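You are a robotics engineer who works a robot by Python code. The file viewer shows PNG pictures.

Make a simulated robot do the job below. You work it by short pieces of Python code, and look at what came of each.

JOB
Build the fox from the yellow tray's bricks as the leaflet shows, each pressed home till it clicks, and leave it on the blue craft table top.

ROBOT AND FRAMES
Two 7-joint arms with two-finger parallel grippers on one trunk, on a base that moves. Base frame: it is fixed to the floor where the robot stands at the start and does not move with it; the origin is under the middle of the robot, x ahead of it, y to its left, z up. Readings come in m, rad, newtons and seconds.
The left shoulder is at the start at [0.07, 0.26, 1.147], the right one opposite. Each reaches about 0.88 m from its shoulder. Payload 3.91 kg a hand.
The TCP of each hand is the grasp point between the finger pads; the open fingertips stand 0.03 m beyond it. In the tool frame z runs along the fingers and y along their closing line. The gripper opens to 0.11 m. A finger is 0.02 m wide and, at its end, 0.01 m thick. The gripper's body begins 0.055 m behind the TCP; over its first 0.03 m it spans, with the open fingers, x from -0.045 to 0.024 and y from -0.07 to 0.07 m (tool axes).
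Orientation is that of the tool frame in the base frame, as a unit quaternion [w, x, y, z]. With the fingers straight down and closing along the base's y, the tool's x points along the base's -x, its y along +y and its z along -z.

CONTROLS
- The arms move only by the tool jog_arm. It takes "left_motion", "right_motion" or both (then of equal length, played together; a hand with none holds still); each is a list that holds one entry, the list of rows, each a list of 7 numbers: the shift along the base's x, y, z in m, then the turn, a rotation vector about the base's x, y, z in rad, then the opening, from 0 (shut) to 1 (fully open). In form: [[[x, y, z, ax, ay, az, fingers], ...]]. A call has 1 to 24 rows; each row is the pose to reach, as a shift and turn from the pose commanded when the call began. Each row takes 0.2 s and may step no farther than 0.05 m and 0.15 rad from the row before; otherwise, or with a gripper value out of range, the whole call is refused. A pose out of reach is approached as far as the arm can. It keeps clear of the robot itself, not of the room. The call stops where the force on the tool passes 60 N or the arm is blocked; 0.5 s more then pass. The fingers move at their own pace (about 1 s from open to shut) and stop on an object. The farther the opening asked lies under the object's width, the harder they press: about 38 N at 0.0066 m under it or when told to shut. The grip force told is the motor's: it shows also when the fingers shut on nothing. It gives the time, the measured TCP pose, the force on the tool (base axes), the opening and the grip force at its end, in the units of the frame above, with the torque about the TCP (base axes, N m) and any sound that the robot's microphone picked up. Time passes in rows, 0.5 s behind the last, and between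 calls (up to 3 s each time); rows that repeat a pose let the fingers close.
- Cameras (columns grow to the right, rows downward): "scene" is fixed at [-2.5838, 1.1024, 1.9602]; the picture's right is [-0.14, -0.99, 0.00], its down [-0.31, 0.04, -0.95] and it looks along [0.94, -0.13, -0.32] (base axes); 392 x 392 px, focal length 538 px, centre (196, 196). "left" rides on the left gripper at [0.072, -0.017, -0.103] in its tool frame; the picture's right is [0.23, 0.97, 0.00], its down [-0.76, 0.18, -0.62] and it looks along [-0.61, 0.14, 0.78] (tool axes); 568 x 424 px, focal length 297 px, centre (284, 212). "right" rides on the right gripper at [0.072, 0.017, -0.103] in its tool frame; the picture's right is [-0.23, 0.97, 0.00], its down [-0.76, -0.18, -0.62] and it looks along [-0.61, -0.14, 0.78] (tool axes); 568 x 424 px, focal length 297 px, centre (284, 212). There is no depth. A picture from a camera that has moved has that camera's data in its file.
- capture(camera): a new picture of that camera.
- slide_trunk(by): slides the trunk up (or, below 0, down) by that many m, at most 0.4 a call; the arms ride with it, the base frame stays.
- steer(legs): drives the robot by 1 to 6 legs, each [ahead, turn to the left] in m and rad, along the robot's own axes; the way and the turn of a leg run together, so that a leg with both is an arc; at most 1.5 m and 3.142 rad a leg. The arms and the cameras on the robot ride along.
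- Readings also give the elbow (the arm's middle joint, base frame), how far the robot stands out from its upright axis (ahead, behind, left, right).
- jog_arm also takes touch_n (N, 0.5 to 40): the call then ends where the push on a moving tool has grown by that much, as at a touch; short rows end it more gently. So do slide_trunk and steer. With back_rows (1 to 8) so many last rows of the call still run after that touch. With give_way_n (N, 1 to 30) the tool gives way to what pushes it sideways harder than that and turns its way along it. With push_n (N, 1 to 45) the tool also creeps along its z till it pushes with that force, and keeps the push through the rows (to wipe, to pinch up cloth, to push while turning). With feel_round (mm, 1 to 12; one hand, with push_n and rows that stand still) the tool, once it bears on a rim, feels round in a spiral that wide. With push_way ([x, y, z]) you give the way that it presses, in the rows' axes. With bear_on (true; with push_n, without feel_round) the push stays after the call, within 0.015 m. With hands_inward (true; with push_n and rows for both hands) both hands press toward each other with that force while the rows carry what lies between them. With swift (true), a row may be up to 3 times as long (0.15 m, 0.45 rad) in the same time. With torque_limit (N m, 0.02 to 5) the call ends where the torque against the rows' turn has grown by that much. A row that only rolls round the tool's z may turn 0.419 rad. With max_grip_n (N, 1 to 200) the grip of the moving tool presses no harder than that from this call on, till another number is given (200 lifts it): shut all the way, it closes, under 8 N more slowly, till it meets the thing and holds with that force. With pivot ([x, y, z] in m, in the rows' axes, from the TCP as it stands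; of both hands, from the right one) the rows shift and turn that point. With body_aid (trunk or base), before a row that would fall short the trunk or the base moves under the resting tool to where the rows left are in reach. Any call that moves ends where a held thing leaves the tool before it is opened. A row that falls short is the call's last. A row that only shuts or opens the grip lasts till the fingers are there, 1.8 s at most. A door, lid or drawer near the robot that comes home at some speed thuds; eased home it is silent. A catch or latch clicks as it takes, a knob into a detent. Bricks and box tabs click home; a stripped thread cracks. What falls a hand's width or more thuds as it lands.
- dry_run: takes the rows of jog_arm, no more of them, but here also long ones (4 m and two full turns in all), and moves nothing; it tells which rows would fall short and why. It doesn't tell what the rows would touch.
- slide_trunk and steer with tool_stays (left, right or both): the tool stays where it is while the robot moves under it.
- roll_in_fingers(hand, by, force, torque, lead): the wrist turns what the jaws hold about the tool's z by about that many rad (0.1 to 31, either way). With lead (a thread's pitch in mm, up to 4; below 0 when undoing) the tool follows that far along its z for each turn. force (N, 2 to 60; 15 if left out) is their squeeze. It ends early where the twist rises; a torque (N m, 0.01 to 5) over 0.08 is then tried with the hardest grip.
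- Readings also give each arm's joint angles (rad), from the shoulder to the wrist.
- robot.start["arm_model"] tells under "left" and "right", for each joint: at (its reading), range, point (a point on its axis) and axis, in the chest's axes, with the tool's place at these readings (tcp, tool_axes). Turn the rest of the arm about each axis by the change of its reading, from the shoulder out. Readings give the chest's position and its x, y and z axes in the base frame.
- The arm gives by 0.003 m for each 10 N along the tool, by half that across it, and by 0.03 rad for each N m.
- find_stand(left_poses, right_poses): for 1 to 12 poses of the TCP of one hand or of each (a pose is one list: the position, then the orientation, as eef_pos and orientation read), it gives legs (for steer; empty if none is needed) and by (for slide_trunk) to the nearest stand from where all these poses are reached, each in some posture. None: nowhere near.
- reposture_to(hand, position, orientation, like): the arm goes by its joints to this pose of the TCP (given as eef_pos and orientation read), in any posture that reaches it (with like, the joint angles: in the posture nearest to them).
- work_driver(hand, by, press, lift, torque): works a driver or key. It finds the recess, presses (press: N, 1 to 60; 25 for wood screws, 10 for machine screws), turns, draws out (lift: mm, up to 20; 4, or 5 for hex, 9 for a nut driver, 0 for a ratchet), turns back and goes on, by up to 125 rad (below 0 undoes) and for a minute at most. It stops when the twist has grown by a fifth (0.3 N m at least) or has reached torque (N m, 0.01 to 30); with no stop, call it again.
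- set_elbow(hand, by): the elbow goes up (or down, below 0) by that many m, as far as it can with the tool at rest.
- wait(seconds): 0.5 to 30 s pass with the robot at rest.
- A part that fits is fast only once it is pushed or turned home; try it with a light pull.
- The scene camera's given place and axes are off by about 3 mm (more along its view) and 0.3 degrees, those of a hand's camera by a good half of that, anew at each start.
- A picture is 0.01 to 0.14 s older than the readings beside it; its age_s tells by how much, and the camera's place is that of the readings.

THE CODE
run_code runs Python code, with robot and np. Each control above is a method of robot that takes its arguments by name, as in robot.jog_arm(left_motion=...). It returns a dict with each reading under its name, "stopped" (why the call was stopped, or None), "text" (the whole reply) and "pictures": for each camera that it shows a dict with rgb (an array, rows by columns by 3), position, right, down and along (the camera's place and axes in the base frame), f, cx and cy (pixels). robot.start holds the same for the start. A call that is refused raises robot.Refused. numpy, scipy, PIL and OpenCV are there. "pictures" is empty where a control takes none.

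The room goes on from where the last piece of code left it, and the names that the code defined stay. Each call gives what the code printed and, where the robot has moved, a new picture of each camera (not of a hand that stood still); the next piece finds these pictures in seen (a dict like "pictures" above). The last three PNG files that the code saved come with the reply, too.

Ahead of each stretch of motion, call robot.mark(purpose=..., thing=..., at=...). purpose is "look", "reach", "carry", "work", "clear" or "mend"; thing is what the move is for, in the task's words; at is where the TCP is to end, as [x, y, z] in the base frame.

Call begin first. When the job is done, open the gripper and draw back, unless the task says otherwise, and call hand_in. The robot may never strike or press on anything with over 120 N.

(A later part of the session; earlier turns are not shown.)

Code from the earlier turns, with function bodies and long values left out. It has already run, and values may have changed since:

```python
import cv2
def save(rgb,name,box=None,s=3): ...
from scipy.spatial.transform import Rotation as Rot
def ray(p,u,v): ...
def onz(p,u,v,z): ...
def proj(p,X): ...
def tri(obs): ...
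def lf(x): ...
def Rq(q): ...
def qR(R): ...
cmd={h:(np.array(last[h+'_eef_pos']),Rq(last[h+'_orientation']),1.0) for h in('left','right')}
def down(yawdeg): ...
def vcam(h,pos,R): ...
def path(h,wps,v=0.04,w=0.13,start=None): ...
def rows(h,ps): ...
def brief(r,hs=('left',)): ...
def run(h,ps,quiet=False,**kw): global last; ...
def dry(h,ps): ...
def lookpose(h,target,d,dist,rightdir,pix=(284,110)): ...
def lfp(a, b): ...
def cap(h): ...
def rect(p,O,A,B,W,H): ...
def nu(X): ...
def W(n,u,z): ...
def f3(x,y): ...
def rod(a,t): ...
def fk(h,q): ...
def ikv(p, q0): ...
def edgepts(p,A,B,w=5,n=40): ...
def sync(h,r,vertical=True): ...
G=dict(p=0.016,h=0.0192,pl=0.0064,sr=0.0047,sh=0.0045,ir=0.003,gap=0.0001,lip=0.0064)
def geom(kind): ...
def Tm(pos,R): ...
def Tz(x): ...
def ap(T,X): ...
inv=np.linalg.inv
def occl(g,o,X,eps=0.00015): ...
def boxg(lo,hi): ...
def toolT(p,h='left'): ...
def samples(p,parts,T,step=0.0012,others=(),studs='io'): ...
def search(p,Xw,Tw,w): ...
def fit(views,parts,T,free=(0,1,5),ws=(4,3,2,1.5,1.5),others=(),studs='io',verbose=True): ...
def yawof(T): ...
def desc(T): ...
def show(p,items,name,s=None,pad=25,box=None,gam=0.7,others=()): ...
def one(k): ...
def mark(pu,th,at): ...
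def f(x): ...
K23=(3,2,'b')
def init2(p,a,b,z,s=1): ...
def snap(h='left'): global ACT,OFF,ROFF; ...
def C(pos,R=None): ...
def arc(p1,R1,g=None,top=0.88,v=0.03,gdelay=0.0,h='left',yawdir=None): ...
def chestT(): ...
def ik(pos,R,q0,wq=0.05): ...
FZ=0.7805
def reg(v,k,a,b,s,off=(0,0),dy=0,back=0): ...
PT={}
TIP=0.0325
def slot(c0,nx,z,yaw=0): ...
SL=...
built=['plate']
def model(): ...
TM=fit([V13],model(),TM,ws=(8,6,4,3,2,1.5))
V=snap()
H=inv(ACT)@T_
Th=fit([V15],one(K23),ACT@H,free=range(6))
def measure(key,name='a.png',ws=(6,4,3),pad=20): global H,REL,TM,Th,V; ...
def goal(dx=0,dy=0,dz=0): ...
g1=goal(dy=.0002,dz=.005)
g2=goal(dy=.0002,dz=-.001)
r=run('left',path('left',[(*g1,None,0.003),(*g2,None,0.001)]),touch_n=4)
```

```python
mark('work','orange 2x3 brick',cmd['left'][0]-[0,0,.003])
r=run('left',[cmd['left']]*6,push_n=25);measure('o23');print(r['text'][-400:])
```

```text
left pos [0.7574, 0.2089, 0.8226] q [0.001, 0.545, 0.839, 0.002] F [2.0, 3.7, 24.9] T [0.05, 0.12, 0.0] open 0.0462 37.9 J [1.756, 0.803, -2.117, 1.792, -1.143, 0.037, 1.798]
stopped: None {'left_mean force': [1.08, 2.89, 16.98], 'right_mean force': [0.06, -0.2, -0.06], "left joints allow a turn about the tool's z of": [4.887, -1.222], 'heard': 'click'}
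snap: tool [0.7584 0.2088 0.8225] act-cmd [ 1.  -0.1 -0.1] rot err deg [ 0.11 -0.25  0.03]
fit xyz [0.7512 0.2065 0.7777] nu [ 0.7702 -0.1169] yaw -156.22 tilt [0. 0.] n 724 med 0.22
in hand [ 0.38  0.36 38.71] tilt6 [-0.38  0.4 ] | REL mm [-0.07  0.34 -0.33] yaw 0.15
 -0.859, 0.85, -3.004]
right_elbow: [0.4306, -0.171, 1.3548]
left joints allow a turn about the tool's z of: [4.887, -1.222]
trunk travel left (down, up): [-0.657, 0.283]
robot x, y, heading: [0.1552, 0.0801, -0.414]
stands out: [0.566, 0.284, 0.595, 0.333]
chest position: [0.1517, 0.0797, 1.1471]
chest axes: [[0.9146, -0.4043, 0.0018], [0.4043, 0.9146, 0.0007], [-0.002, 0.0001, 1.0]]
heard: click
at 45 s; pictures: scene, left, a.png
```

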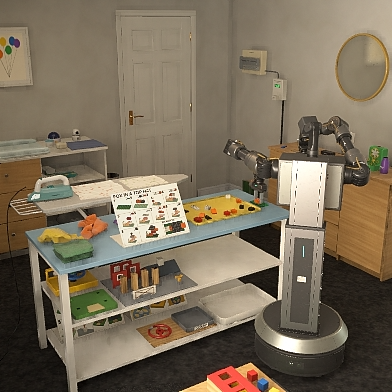

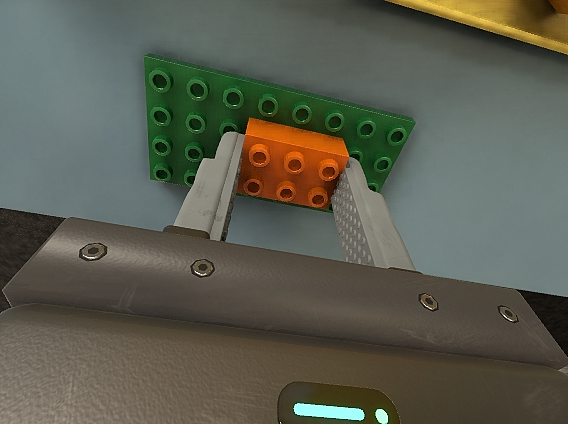

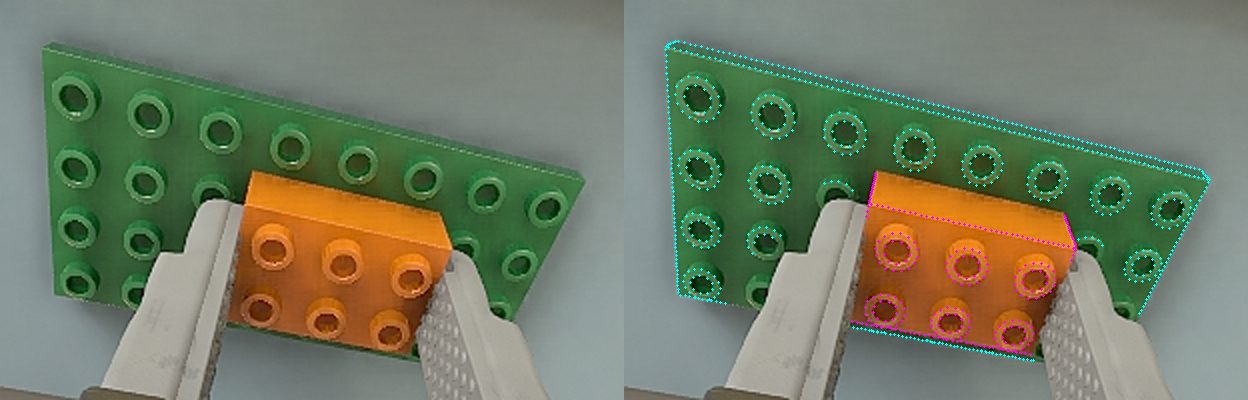

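```python
mark('work','orange 2x3 brick',cmd['left'][0]+[0,0,.004])
r=run('left',path('left',[(cmd['left'][0]+[0,0,.004],None,None,0.002)]));measure('o23')
```

```text
left pos [0.7574, 0.2089, 0.8226] q [0.001, 0.545, 0.839, 0.002] F [-0.6, 2.3, 16.6] T [0.08, -0.04, -0.01] open 0.0462 38.0 J [1.758, 0.803, -2.117, 1.794, -1.145, 0.037, 1.799]
stopped: None {"left joints allow a turn about the tool's z of": [4.887, -1.222]}
snap: tool [0.7583 0.2088 0.8225] act-cmd [ 0.9 -0.1 -4.1] rot err deg [ 0.11 -0.23  0.03]
fit xyz [0.7511 0.2064 0.7777] nu [ 0.7701 -0.1169] yaw -156.22 tilt [0. 0.] n 724 med 0.22
in hand [ 0.37  0.34 38.72] tilt6 [-0.34  0.36] | REL mm [-0.07  0.35 -0.33] yaw 0.16
at 46 s; pictures: scene, a.png
```

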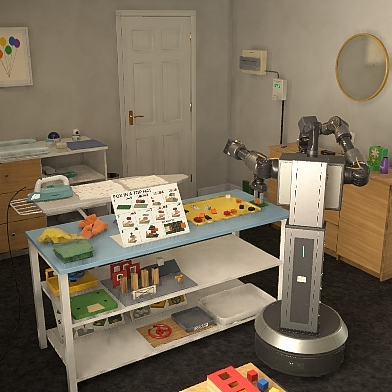

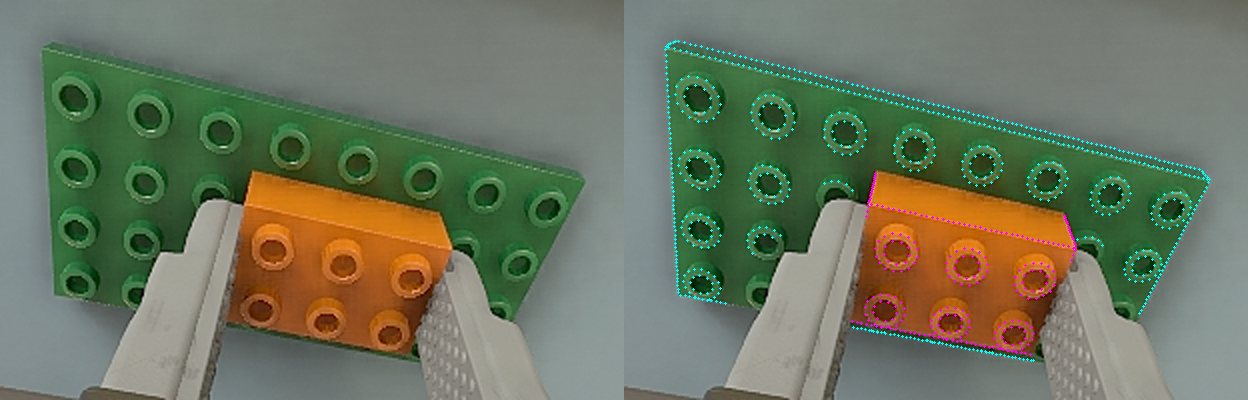

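```python
cmd['left']=(np.array([.7574,.2089,.8226-16.6*.00042]),*cmd['left'][1:])
r=run('left',path('left',[(cmd['left'][0]+[0,0,.010],None,None,0.004)]));measure('o23')
```

```text
left pos [0.7552, 0.2098, 0.826] q [-0.001, 0.545, 0.838, 0.001] F [1.0, -0.3, -0.9] T [-0.02, 0.0, 0.0] open 0.0462 37.7 J [1.766, 0.808, -2.11, 1.806, -1.155, 0.042, 1.805]
stopped: None {"left joints allow a turn about the tool's z of": [4.887, -1.222]}
snap: tool [0.7579 0.2109 0.8268] act-cmd [0.5 2.  1.2] rot err deg [0.05 0.02 0.07]
fit xyz [0.7504 0.2078 0.7812] nu [ 0.7701 -0.1154] yaw -156.22 tilt [0. 0.] n 720 med 0.28
in hand [ 0.38  0.34 38.7 ] tilt6 [-0.09  0.39] | REL mm [-0.44 -0.2   0.55] yaw 0.19
at 47 s; pictures: scene, left, a.png
```

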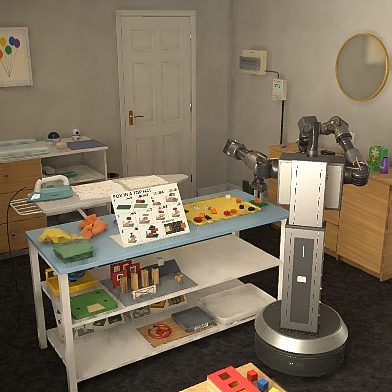

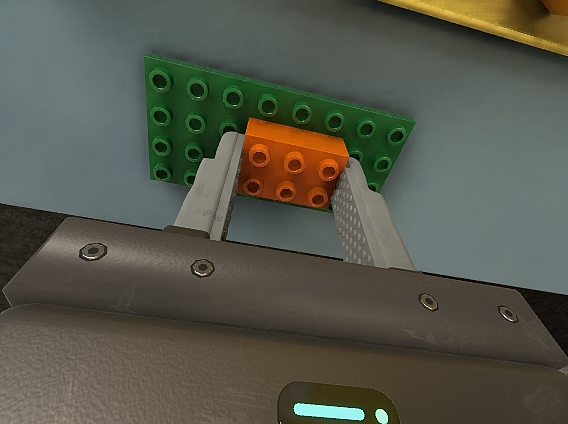

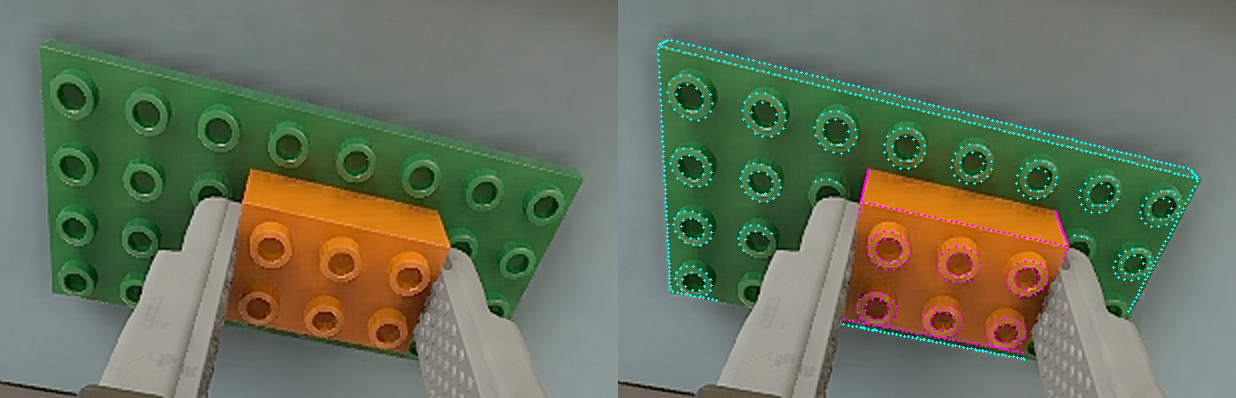

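```python
def fitc(v,parts,T,others=(),ws=(8,6,4,3)):
    T=fit([v],parts,T,ws=ws,others=others,verbose=False)
    return fit([v],parts,T,free=(0,1,2,5),ws=(4,4,3,3,2,2,1.5,1.5,1.5),others=others)
def measure(key,name='a.png',ws=(6,4,3),pad=20):
    global V,Th,TM,H,REL
    V=snap();k=SL[key][0]
    Th=fit([V],one(k),ACT@H,free=(0,1,2,5),ws=(3,2,2,1.5,1.5,1.5),verbose=False);H=inv(ACT)@Th;T6=fit([V],one(k),Th,free=range(6),ws=(2,1.5),verbose=False)
    TM[2,3]=0.7779;TM=fitc(V,model(),TM,[(k,Th)],ws)
    S_=TM@SL[key][1];d=TM[:3,:3].T@(Th[:3,3]-S_[:3,3]);dy=(yawof(Th)-yawof(S_)+45)%90-45
    REL=(d,dy);print('in hand',(H[:3,3]*1e3).round(2),'tilt6',np.degrees(T6[:2,2]).round(2),'| REL mm',(d*1e3).round(2),'yaw %.2f'%dy)
    show(V,[(model(),TM),(one(k),Th)],name,pad=pad)
def brief(r,hs=('left',)):
    for h in hs:
        print(h,'pos',r[h+'_eef_pos'],'F',r[h+'_ft_force'],'T',r[h+'_wrist_torque'],'open',r[h+'_opening'],r[h+'_gripper_force'],'J',r[h+'_joint angles'])
    print('   stopped:',(r['stopped'] or '')[:110],{k:v for k,v in r.items() if k not in robot.start and 'joints allow' not in k and 'right_' not in k and not k.startswith('stopped')})
NM=dict(o23='orange 2x3 brick',blk='black 2x2 brick',o22b='orange 2x2 brick (tail)',wsl='white slope brick',osl2='orange 2x2 slope brick',w22='white 2x2 brick',r23='red 2x3 brick',wpl='white 2x5 plate',o22a='orange 2x2 brick (head)',osl3='orange 2x3 slope brick',bpl='black 4x4 plate',rnd='black round brick')
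built.append('o23')
mark('work',NM['o23'],cmd['left'][0]-[0,0,.0035])
r=run('left',path('left',[(cmd['left'][0]-[0,0,.0038],None,None,0.002)]))
k,T_=PT['blk'];tg=np.array([*T_[:2,3],FZ+TIP+.03]);
ps=arc(tg,down(-149),g=0.046/.11,top=0.862,v=0.025,gdelay=.1);dry('left',ps)
```

```text
left pos [0.7568, 0.2089, 0.8225] F [0.8, -0.2, 0.3] T [0.05, -0.04, -0.03] open 0.0462 37.3 J [1.758, 0.806, -2.112, 1.801, -1.148, 0.035, 1.801]
   stopped:  {}
every row is in reach
at 47 s; pictures: scene, left
```

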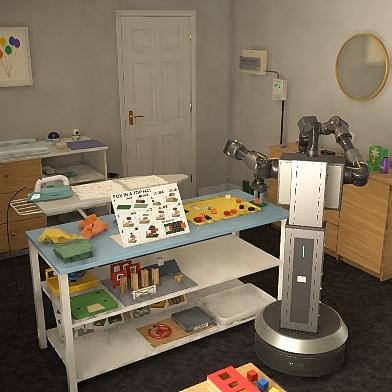

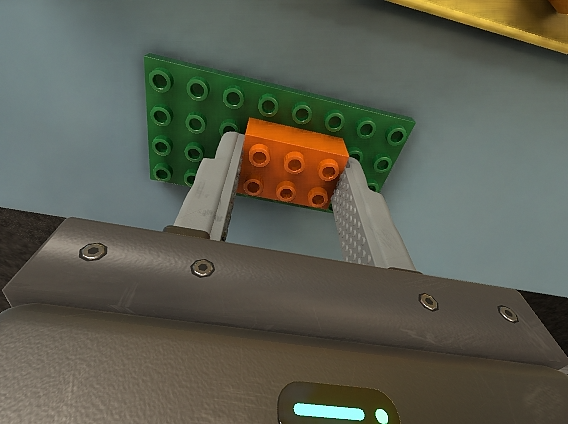

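```python
def release(key,w):
    mark('clear',NM[key],cmd['left'][0])
    return run('left',path('left',[(None,None,w/.11)]),quiet=True)
def reach(key,psi,w=0.046,top=0.865,hz=.03,dx=0,yawdir=None,gdelay=.1):
    global V
    k,T_=PT[key];tg=np.array([*ap(T_,[dx,0,0])[:2],FZ+TIP+hz]);mark('reach',NM[key],[*tg[:2],FZ+TIP+.007])
    r=run('left',arc(tg,down(psi),g=w/.11,top=top,v=0.03,gdelay=gdelay,yawdir=yawdir));V=snap();print('elbow',nu(r['left_elbow']))
    T_=T_.copy();T_[2,3]=FZ;T_=fitc(V,one(k),T_,ws=(10,8,6,4,3));PT[key]=(k,T_);print('in tool',((inv(ACT)@T_)[:3,3]*1e3).round(1))
    show(V,[(one(k),T_)],'a.png',pad=50)
release('o23',.058);reach('blk',-149)
```

```text
left pos [0.6155, 0.2912, 0.8406] F [0.0, -0.3, 0.1] T [0.0, 0.01, 0.02] open 0.0464 0.0 J [1.88, 1.096, -2.192, 2.419, -1.234, -0.162, 0.639]
   stopped:  {}
snap: tool [0.616  0.289  0.8428] act-cmd [ 1.3 -0.9 -0.2] rot err deg [-0.05 -0.1  -0.19]
elbow [0.7816 0.2094 1.1904]
fit xyz [0.6181 0.2875 0.7801] nu [0.6816 0.0112] yaw -59.06 tilt [0. 0.] n 304 med 0.16
in tool [ 1.   2.2 62.7]
at 51 s; pictures: scene, left, a.png
```

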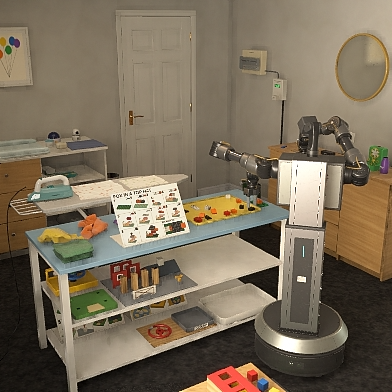

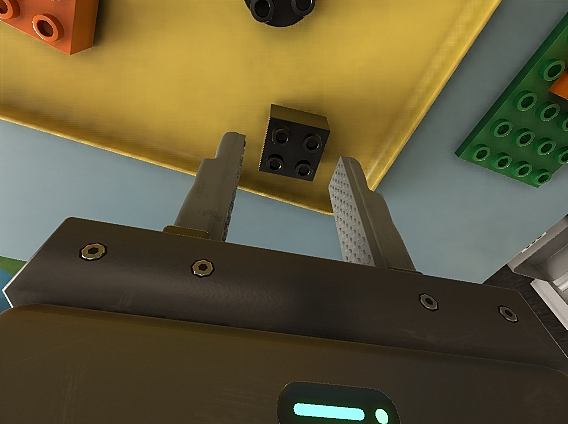

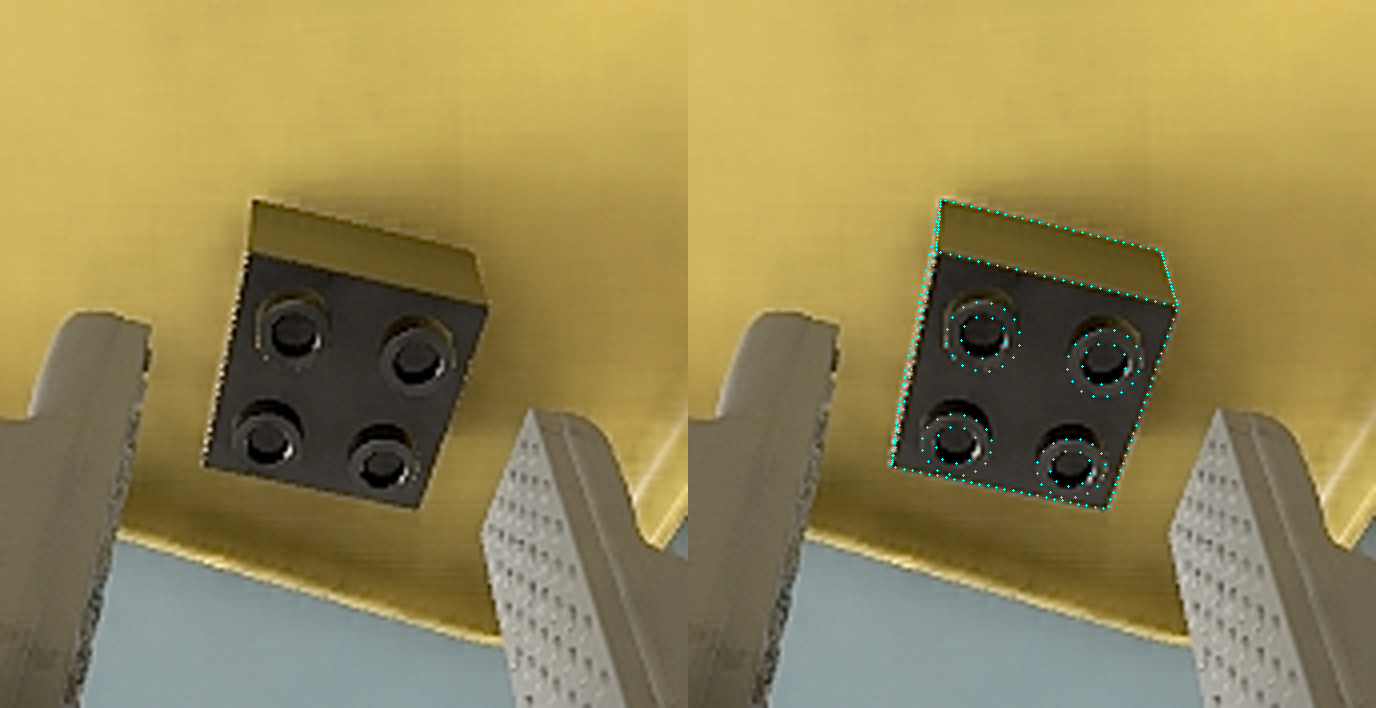

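```python
def grasp(key,dx=0,tip=.007,wd=.032,**kw):
    global H,V
    k,T_=PT[key];psi0=yawof(ACT)-180;psi=psi0+(yawof(T_)-psi0+45)%90-45
    tg=ap(T_,[dx,0,TIP+tip]);p_,R_=C(tg,down(psi));mark('reach',NM[key],tg)
    ps=path('left',[(p_+[0,0,(cmd['left'][0][2]-p_[2])*.65],R_,None,0.012),(p_,R_,None,0.008)])
    r=run('left',ps,quiet=True,**kw)
    if r['stopped'] or abs(r['left_ft_force'][2])>3: brief(r);raise RuntimeError('touched')
    V=snap();T_=fitc(V,one(k),T_,ws=(6,4,3));H=inv(ACT)@T_;print('before closing',(H[:3,3]*1e3).round(1))
    r=run('left',path('left',[(None,None,(wd-.018)/.11)]));V=snap()
    T_=fitc(V,one(k),ACT@H,ws=(6,4,3));H=inv(ACT)@T_;print('in hand',(H[:3,3]*1e3).round(1))
    assert not r['stopped'] and abs(r['left_opening']-wd)<0.004
def carry(key,psi,dx=0,dz=.011,top=None,yawdir=None):
    Tt=TM@SL[key][1];Tt[2,3]=.7779+SL[key][1][2,3];R=down(psi)
    tg=Tt[:3,3]+TM[:3,:3]@[dx,0,dz]-R.apply(H[:3,3]);mark('carry',NM[key],tg-TM[:3,:3]@[dx,0,dz])
    r=run('left',arc(C(tg)[0],R,top=top or max(.865,tg[2]+.025),v=0.025,yawdir=yawdir));measure(key)
grasp('blk');carry('blk',yawof(TM),dx=.005)
```

```text
snap: tool [0.6154 0.2856 0.8205] act-cmd [-1.3 -2.8  0.6] rot err deg [-0.11 -0.18 -0.28]
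fit xyz [0.6163 0.2865 0.7802] nu [0.6796 0.0111] yaw -58.97 tilt [0. 0.] n 304 med 0.18
before closing [ 1.2 -0.4 40.3]
left pos [0.6177, 0.2881, 0.8205] F [0.9, 0.5, 1.8] T [0.0, -0.02, 0.01] open 0.0302 37.9 J [1.805, 1.08, -2.197, 2.377, -1.194, -0.222, 0.607]
   stopped:  {'left_mean force': [0.08, 0.14, 0.52]}
snap: tool [0.6162 0.2863 0.8215] act-cmd [-0.6 -2.1  1.6] rot err deg [-0.13 -0.42 -0.32]
fit xyz [0.6178 0.2864 0.781 ] nu [0.6809 0.0103] yaw -59.14 tilt [-0.24  0.02] n 221 med 0.17
in hand [ 1.2  0.6 40.5]
left pos [0.7161, 0.1965, 0.8339] F [-0.4, 0.5, -0.5] T [0.01, 0.04, 0.01] open 0.0302 38.4 J [1.805, 0.792, -2.133, 1.976, -1.148, 0.002, 0.4]
   stopped:  {}
snap: tool [0.7149 0.1919 0.8338] act-cmd [-0.9 -3.1 -0.3] rot err deg [ 0.04  0.07 -0.05]
fit xyz [0.7517 0.2091 0.7786] nu [ 0.7718 -0.1147] yaw -156.05 tilt [0. 0.] n 596 med 0.30
in hand [ 1.64  0.54 39.75] tilt6 [0.89 0.87] | REL mm [7.05 1.33 9.04] yaw -0.26
at 55 s; pictures: scene, left, a.png
```

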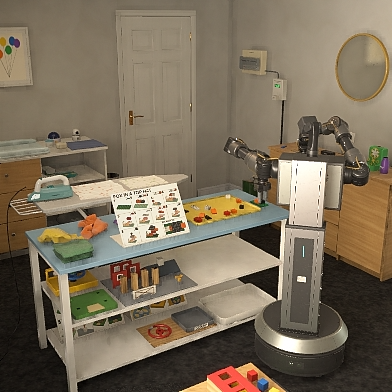

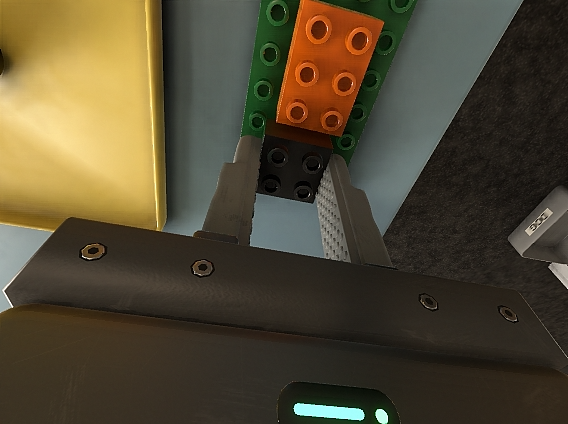

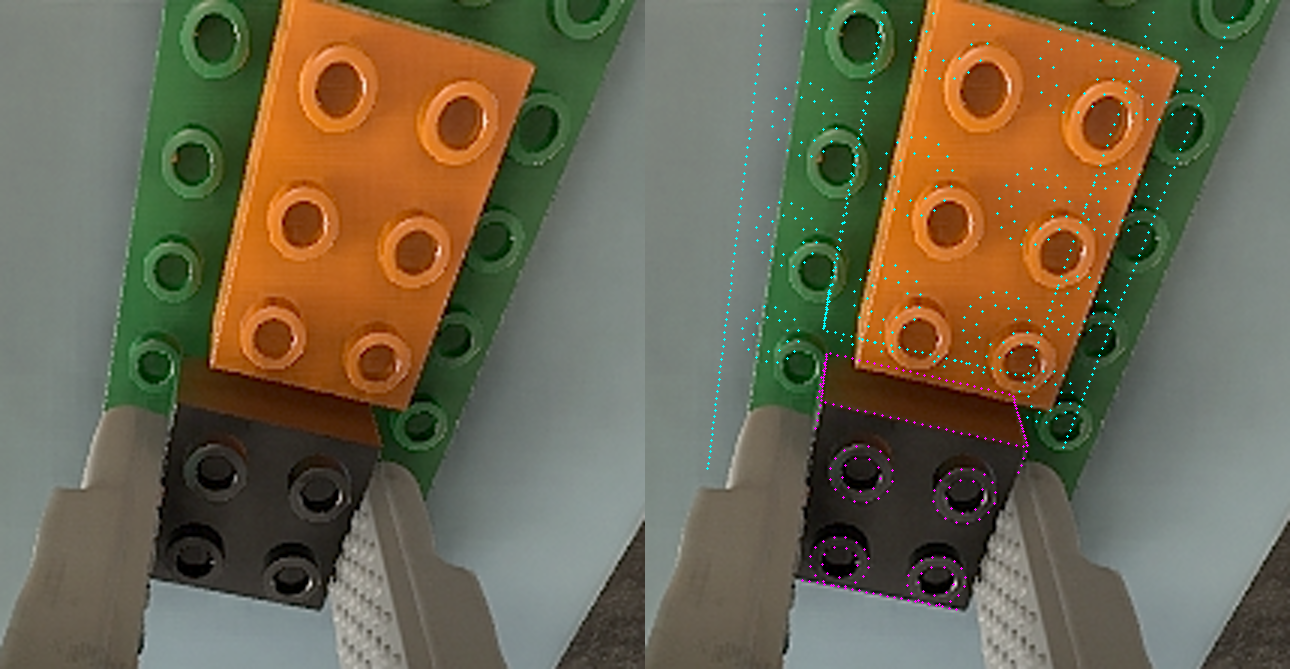

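```python
def coarse(p,parts,T,others=(),rng=.009,yaws=(-2,0,2),step=.0007):
    im=cv2.GaussianBlur(np.sqrt(np.asarray(p['rgb']).astype(np.float32)+12)*16,(0,0),0.9)
    gx=cv2.Sobel(im,cv2.CV_32F,1,0)/8;gy=cv2.Sobel(im,cv2.CV_32F,0,1)/8
    X,Tn,_=samples(p,parts,T,others=others);best=(-1,None);gr=np.arange(-rng,rng+1e-6,step);D=np.array([(a,b,0) for a in gr for b in gr])
    for y in yaws:
        T2=T.copy();T2[:3,:3]=Rot.from_euler('z',y,degrees=True).as_matrix()@T[:3,:3];Xw=ap(T2,X)
        t=proj(p,Xw+Tn@T2[:3,:3].T*1e-4)-proj(p,Xw);t/=np.linalg.norm(t,axis=1)[:,None]+1e-12
        uv=(proj(p,Xw[None]+D[:,None])-.5).astype(np.float32)
        a=cv2.remap(gx,uv[...,0],uv[...,1],cv2.INTER_LINEAR);b=cv2.remap(gy,uv[...,0],uv[...,1],cv2.INTER_LINEAR)
        gn=np.linalg.norm(-a*t[None,:,1,None]+b*t[None,:,0,None],axis=2);gt=np.linalg.norm(a*t[None,:,0,None]+b*t[None,:,1,None],axis=2)
        sc=(np.minimum(gn,12)-np.minimum(gt,12)).mean(1);i=sc.argmax()
        if sc[i]>best[0]: T3=T2.copy();T3[:3,3]+=D[i];best=(sc[i],T3)
    return best[1]
def fitc(v,parts,T,others=(),ws=None,rng=.009):
    T=coarse(v,parts,T,others,rng)
    return fit([v],parts,T,free=(0,1,2,5),ws=(3,3,3,2,2,2,1.5,1.5,1.5),others=others)
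def measure(key,name='a.png',ws=(6,4,3),pad=20):
    global V,Th,TM,H,REL
    V=snap();k=SL[key][0];Th=ACT@H
    TM[2,3]=0.7779;TM=fitc(V,model(),TM,[(k,Th)],ws);ot=[(kk,TM@Tl) for kk,Tl in model()]
    Th=fit([V],one(k),Th,free=(0,1,2,5),ws=(3,2,2,1.5,1.5,1.5),verbose=False,others=ot);H=inv(ACT)@Th;T6=fit([V],one(k),Th,free=range(6),ws=(2,1.5),verbose=False,others=ot)
    S_=TM@SL[key][1];d=TM[:3,:3].T@(Th[:3,3]-S_[:3,3]);dy=(yawof(Th)-yawof(S_)+45)%90-45
    REL=(d,dy);print('in hand',(H[:3,3]*1e3).round(2),'tilt6',np.degrees(T6[:2,2]).round(2),'| REL mm',(d*1e3).round(2),'yaw %.2f'%dy)
    show(V,[(model(),TM),(one(k),Th)],name,pad=pad)
measure('blk')
```

```text
snap: tool [0.7149 0.1919 0.8338] act-cmd [-0.9 -3.1 -0.3] rot err deg [ 0.04  0.07 -0.05]
fit xyz [0.7497 0.2018 0.7775] nu [ 0.7669 -0.1205] yaw -156.16 tilt [0. 0.] n 660 med 0.22
in hand [ 1.76  0.51 39.57] tilt6 [0.17 0.43] | REL mm [ 2.08 -4.46 10.39] yaw -0.11
at 55 s; pictures: a.png
```

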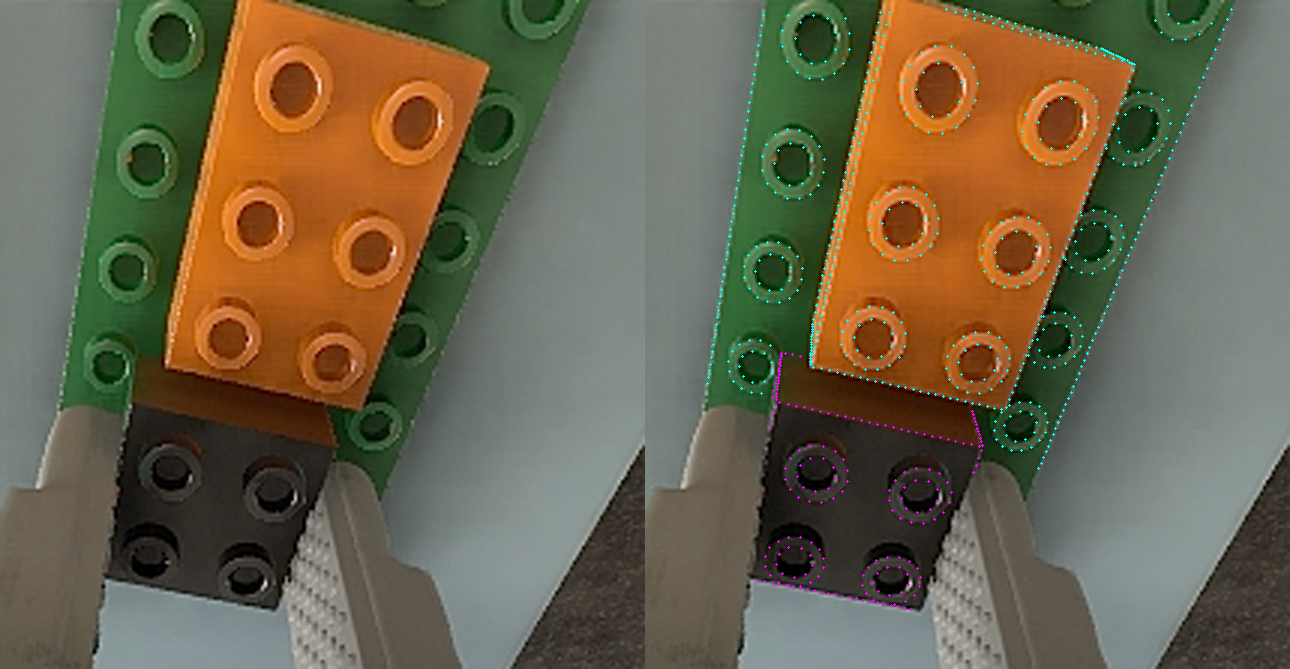

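```python
def align(key,dx=0,dz=.006):
    g=goal(dx=dx,dz=dz);r=run('left',path('left',[(*g,None,0.003)]));measure(key)
align('blk',dx=.0008)
```

```text
left pos [0.7184, 0.1924, 0.8293] F [-0.4, 0.1, -0.1] T [0.0, 0.03, 0.01] open 0.0302 38.2 J [1.791, 0.777, -2.131, 1.951, -1.141, 0.002, 0.393]
   stopped:  {}
snap: tool [0.7191 0.1881 0.8298] act-cmd [ 0.3 -3.3  0.1] rot err deg [ 0.13  0.05 -0.15]
fit xyz [0.7504 0.2032 0.7779] nu [ 0.7681 -0.1196] yaw -156.14 tilt [0. 0.] n 656 med 0.24
in hand [ 1.7   0.51 39.68] tilt6 [ 0.61 -0.36] | REL mm [1.01 1.55 5.88] yaw -0.08
at 56 s; pictures: scene, left, a.png
```

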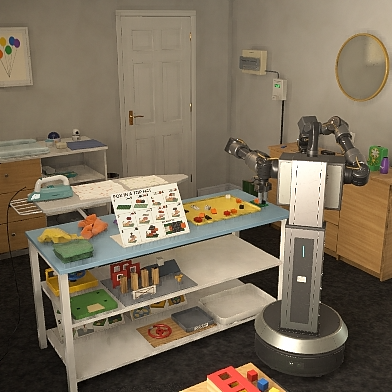

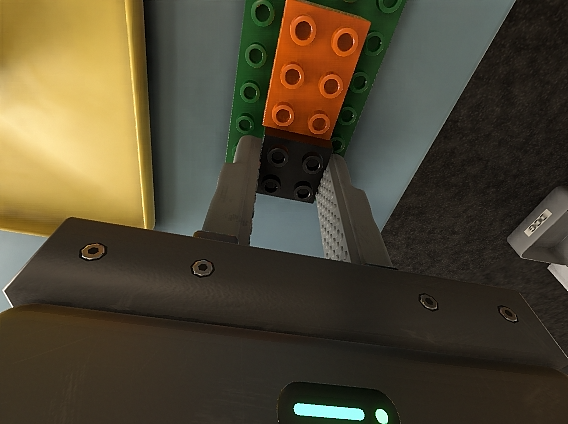

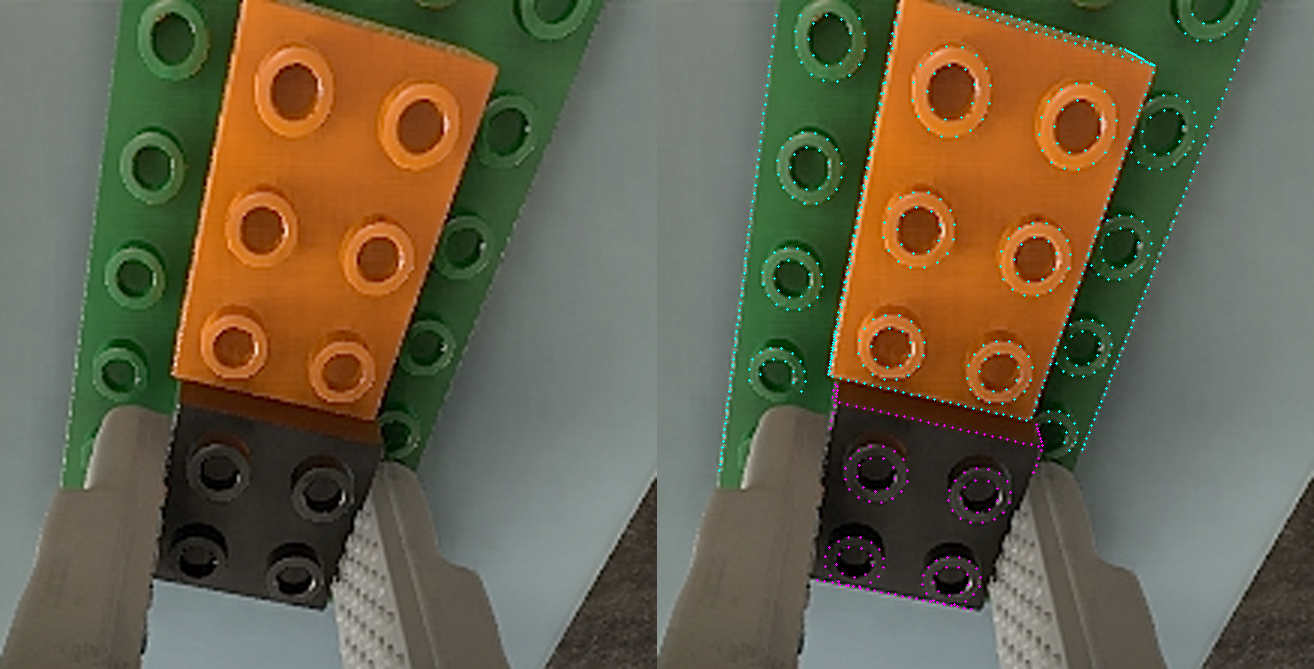

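```python
def seat(key,dx=0,dy=0):
    g1=goal(dx=dx,dy=dy,dz=min(.005,REL[0][2]));g2=goal(dx=dx,dy=dy,dz=.0022)
    r=run('left',path('left',[(*g1,None,0.003),(*g2,None,0.0015)]));measure(key)
seat('blk',dx=.0003)
```

```text
left pos [0.7178, 0.1945, 0.8266] F [-0.1, 0.1, 1.2] T [0.01, -0.05, 0.03] open 0.0302 37.5 J [1.785, 0.784, -2.133, 1.953, -1.138, -0.005, 0.386]
   stopped:  {}
snap: tool [0.7183 0.1907 0.8274] act-cmd [-0.5 -2.4  1.3] rot err deg [ 0.09  0.   -0.2 ]
fit xyz [0.7499 0.2032 0.7776] nu [ 0.7677 -0.1193] yaw -156.11 tilt [0. 0.] n 626 med 0.28
in hand [ 1.65  0.55 39.77] tilt6 [0.25 1.12] | REL mm [ 0.32 -0.88  3.69] yaw -0.29
at 56 s; pictures: scene, a.png
```

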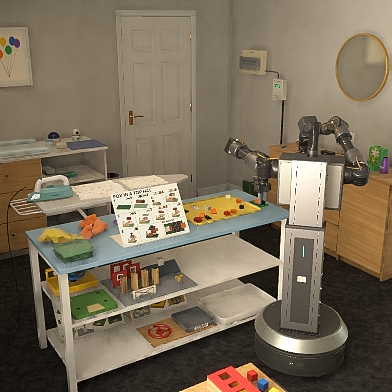

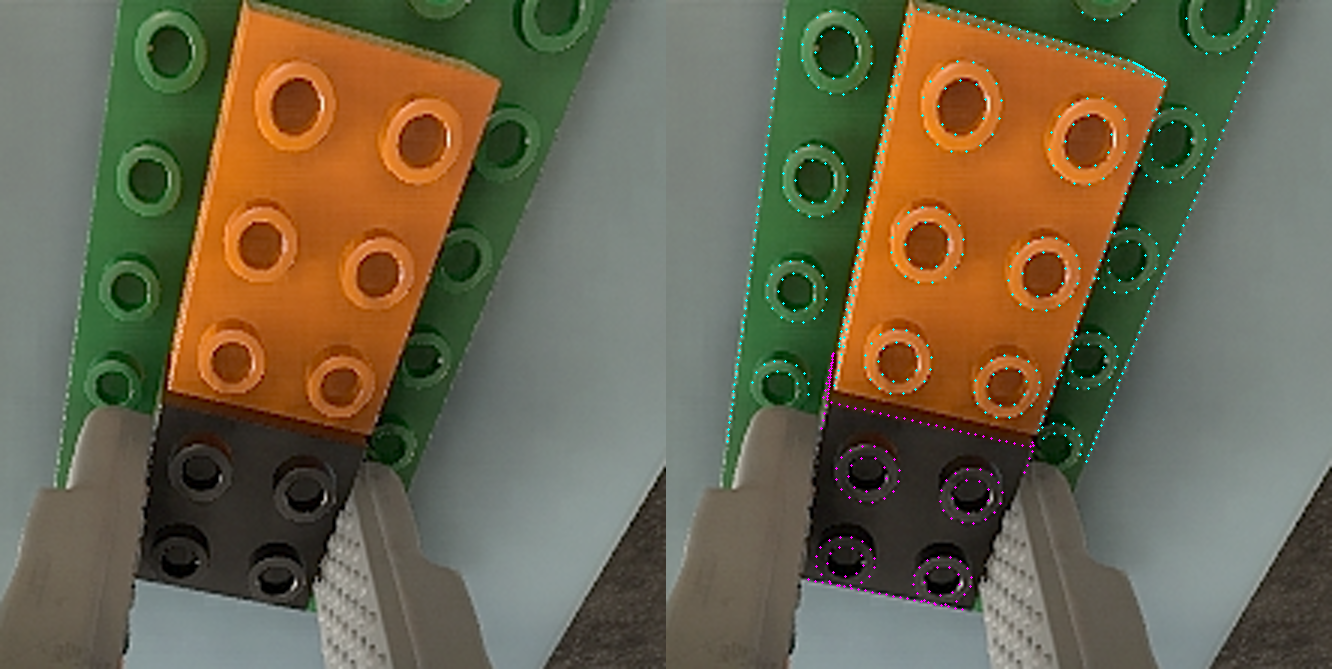

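```python
measure('blk')
g=goal(dx=.0002,dy=REL[0][1]*.35,dz=REL[0][2]-.0003)
r=run('left',path('left',[(*g,None,0.003)]));measure('blk')
```

```text
snap: tool [0.7183 0.1907 0.8274] act-cmd [-0.5 -2.4  1.3] rot err deg [ 0.09  0.   -0.2 ]
fit xyz [0.7499 0.2032 0.7776] nu [ 0.7677 -0.1193] yaw -156.10 tilt [0. 0.] n 626 med 0.28
in hand [ 1.62  0.56 39.8 ] tilt6 [0.33 0.88] | REL mm [ 0.34 -0.86  3.64] yaw -0.25
left pos [0.7177, 0.194, 0.8265] F [-0.9, 1.6, 3.1] T [0.01, -0.04, 0.02] open 0.0302 37.8 J [1.784, 0.782, -2.133, 1.953, -1.138, -0.009, 0.396]
   stopped:  {}
snap: tool [0.7188 0.1905 0.827 ] act-cmd [-0.4 -2.2  1.2] rot err deg [ 0.06 -0.06  0.01]
fit xyz [0.7505 0.2032 0.7771] nu [ 0.7682 -0.1197] yaw -156.01 tilt [0. 0.] n 625 med 0.28
in hand [ 1.68  0.55 39.73] tilt6 [0.3 0.8] | REL mm [ 0.39 -0.8   3.72] yaw 0.13
at 57 s; pictures: scene, a.png
```

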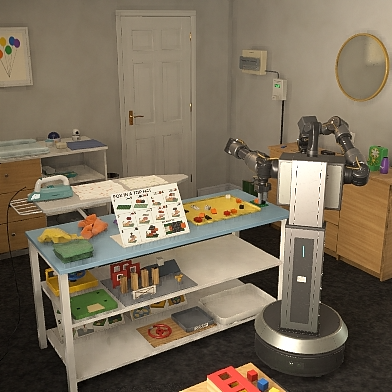

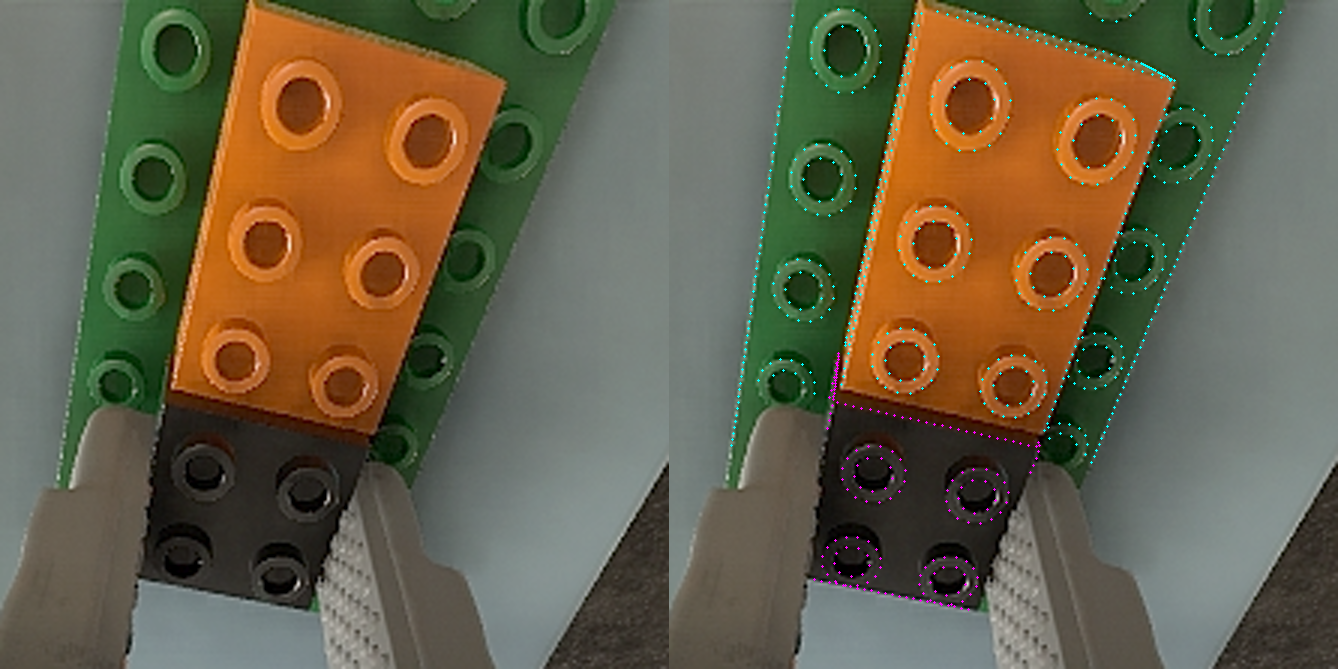

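```python
g=goal(dx=.0002,dy=-.0001,dz=REL[0][2]+.0004)
r=run('left',path('left',[(*g,None,0.003)]));measure('blk')
```

```text
left pos [0.718, 0.1931, 0.8276] F [0.2, 1.5, 2.8] T [0.04, -0.03, 0.04] open 0.0302 38.6 J [1.784, 0.78, -2.131, 1.953, -1.138, -0.009, 0.398]
   stopped:  {}
snap: tool [0.7187 0.1901 0.827 ] act-cmd [-0.9 -2.   0.8] rot err deg [ 0.05 -0.07  0.17]
fit xyz [0.7504 0.2027 0.7772] nu [ 0.768 -0.12 ] yaw -156.05 tilt [0. 0.] n 626 med 0.28
in hand [ 1.66  0.56 39.75] tilt6 [0.18 1.06] | REL mm [ 0.43 -0.76  3.65] yaw 0.22
at 57 s; pictures: scene, a.png
```

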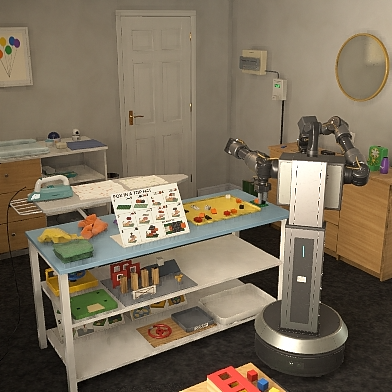

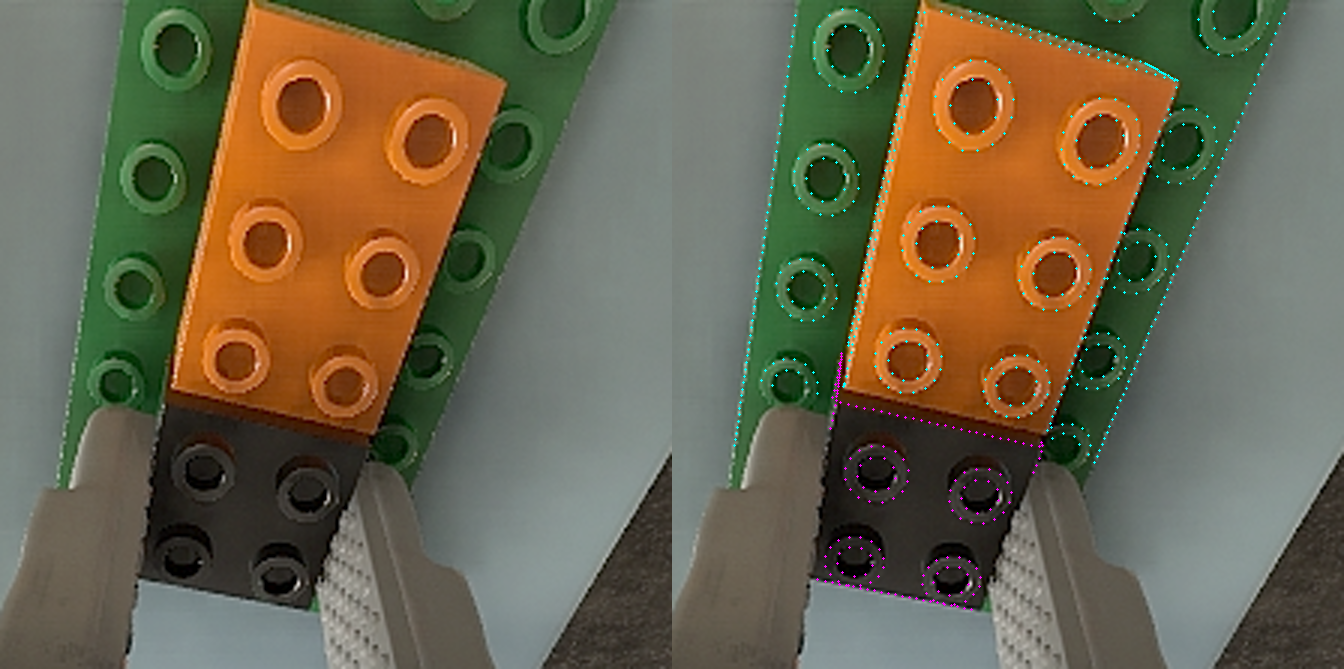

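```python
def press(key,f=25,n=6,**kw):
    mark('work',NM[key],cmd['left'][0]-[0,0,.003]);c0=cmd['left']
    r=run('left',[c0]*n,push_n=f,**kw)
    cmd['left']=(np.array([c0[0][0],c0[0][1],r['left_eef_pos'][2]-r['left_ft_force'][2]*.00044]),c0[1],c0[2]);measure(key);return r
r=press('blk')
```

```text
left pos [0.7178, 0.1933, 0.8274] F [0.0, 4.9, 24.6] T [-0.19, -0.02, -0.01] open 0.0302 38.0 J [1.778, 0.787, -2.128, 1.95, -1.133, -0.014, 0.391]
   stopped:  {'left_mean force': [0.18, 3.91, 20.86]}
snap: tool [0.718  0.1893 0.8281] act-cmd [-1.6 -2.8 11.5] rot err deg [-0.4  -0.38  0.18]
fit xyz [0.75   0.2017 0.7785] nu [ 0.7672 -0.1208] yaw -156.04 tilt [0. 0.] n 647 med 0.27
in hand [ 1.65  0.52 39.72] tilt6 [-0.01  1.4 ] | REL mm [ 0.45 -0.84  3.43] yaw 0.08
at 59 s; pictures: scene, a.png
```

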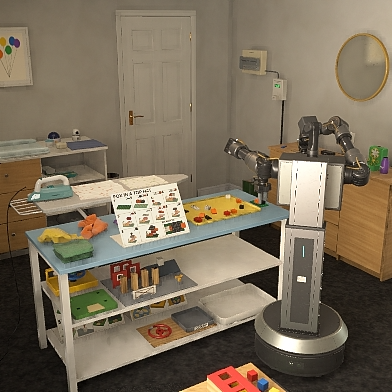

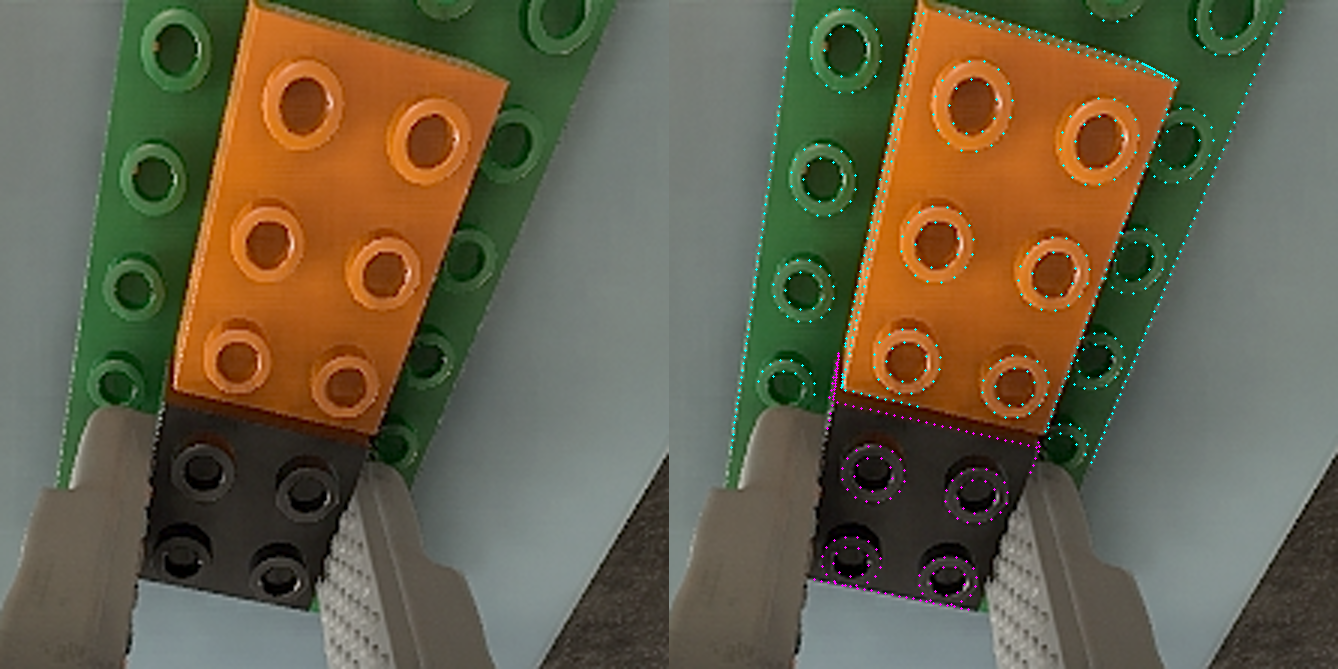

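```python
mark('mend',NM['blk'],ACT[:3,3]+[0,0,.002])
r=run('left',path('left',[(cmd['left'][0]+[0,0,.0108+.002]+TM[:3,:3]@[-.0001,-.0004,0],None,None,0.005)]));measure('blk')
```

```text
left pos [0.7199, 0.1922, 0.8293] F [0.5, -0.6, -0.5] T [0.0, 0.02, 0.06] open 0.0302 37.9 J [1.785, 0.784, -2.124, 1.95, -1.147, -0.002, 0.394]
   stopped:  {}
snap: tool [0.7191 0.1905 0.8304] act-cmd [-0.4 -2.   1.1] rot err deg [ 0.12 -0.07  0.09]
fit xyz [0.7508 0.2033 0.7789] nu [ 0.7686 -0.1196] yaw -155.81 tilt [0. 0.] n 638 med 0.27
in hand [ 1.74  0.5  39.59] tilt6 [0.26 0.87] | REL mm [ 0.38 -0.8   5.52] yaw -0.18
at 60 s; pictures: scene, a.png
```

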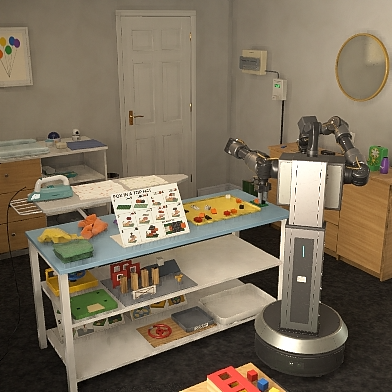

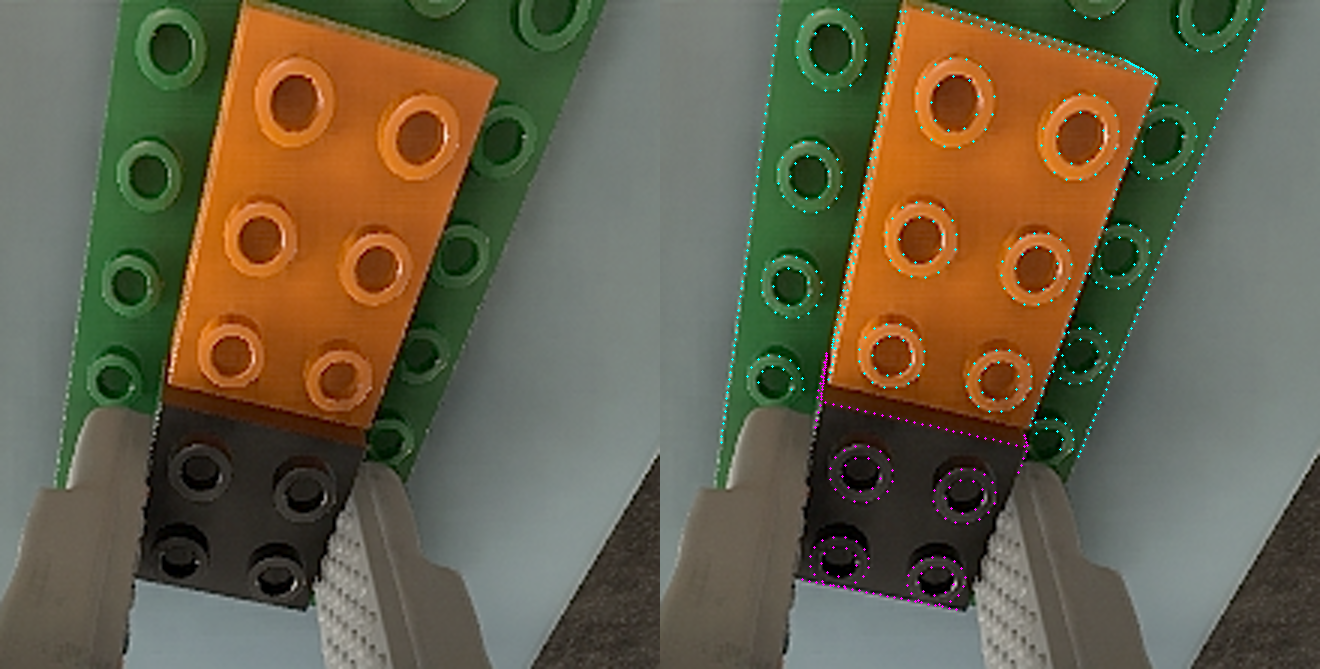

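```python
r=run('left',path('left',[(*goal(dx=.0004,dy=-.0001,dz=.005),None,0.003)]));measure('blk')
```

```text
left pos [0.7203, 0.1917, 0.8298] F [0.2, 0.2, 0.2] T [-0.01, -0.01, 0.0] open 0.0302 37.7 J [1.785, 0.782, -2.124, 1.948, -1.147, 0.0, 0.394]
   stopped:  {}
snap: tool [0.7195 0.1899 0.8309] act-cmd [-0.3 -1.9  2.1] rot err deg [ 0.11 -0.07 -0.08]
fit xyz [0.751  0.2034 0.7788] nu [ 0.7688 -0.1197] yaw -155.81 tilt [0. 0.] n 626 med 0.27
in hand [ 1.71  0.48 39.63] tilt6 [0.57 0.02] | REL mm [ 0.47 -0.2   6.12] yaw -0.04
at 60 s; pictures: scene, a.png
```

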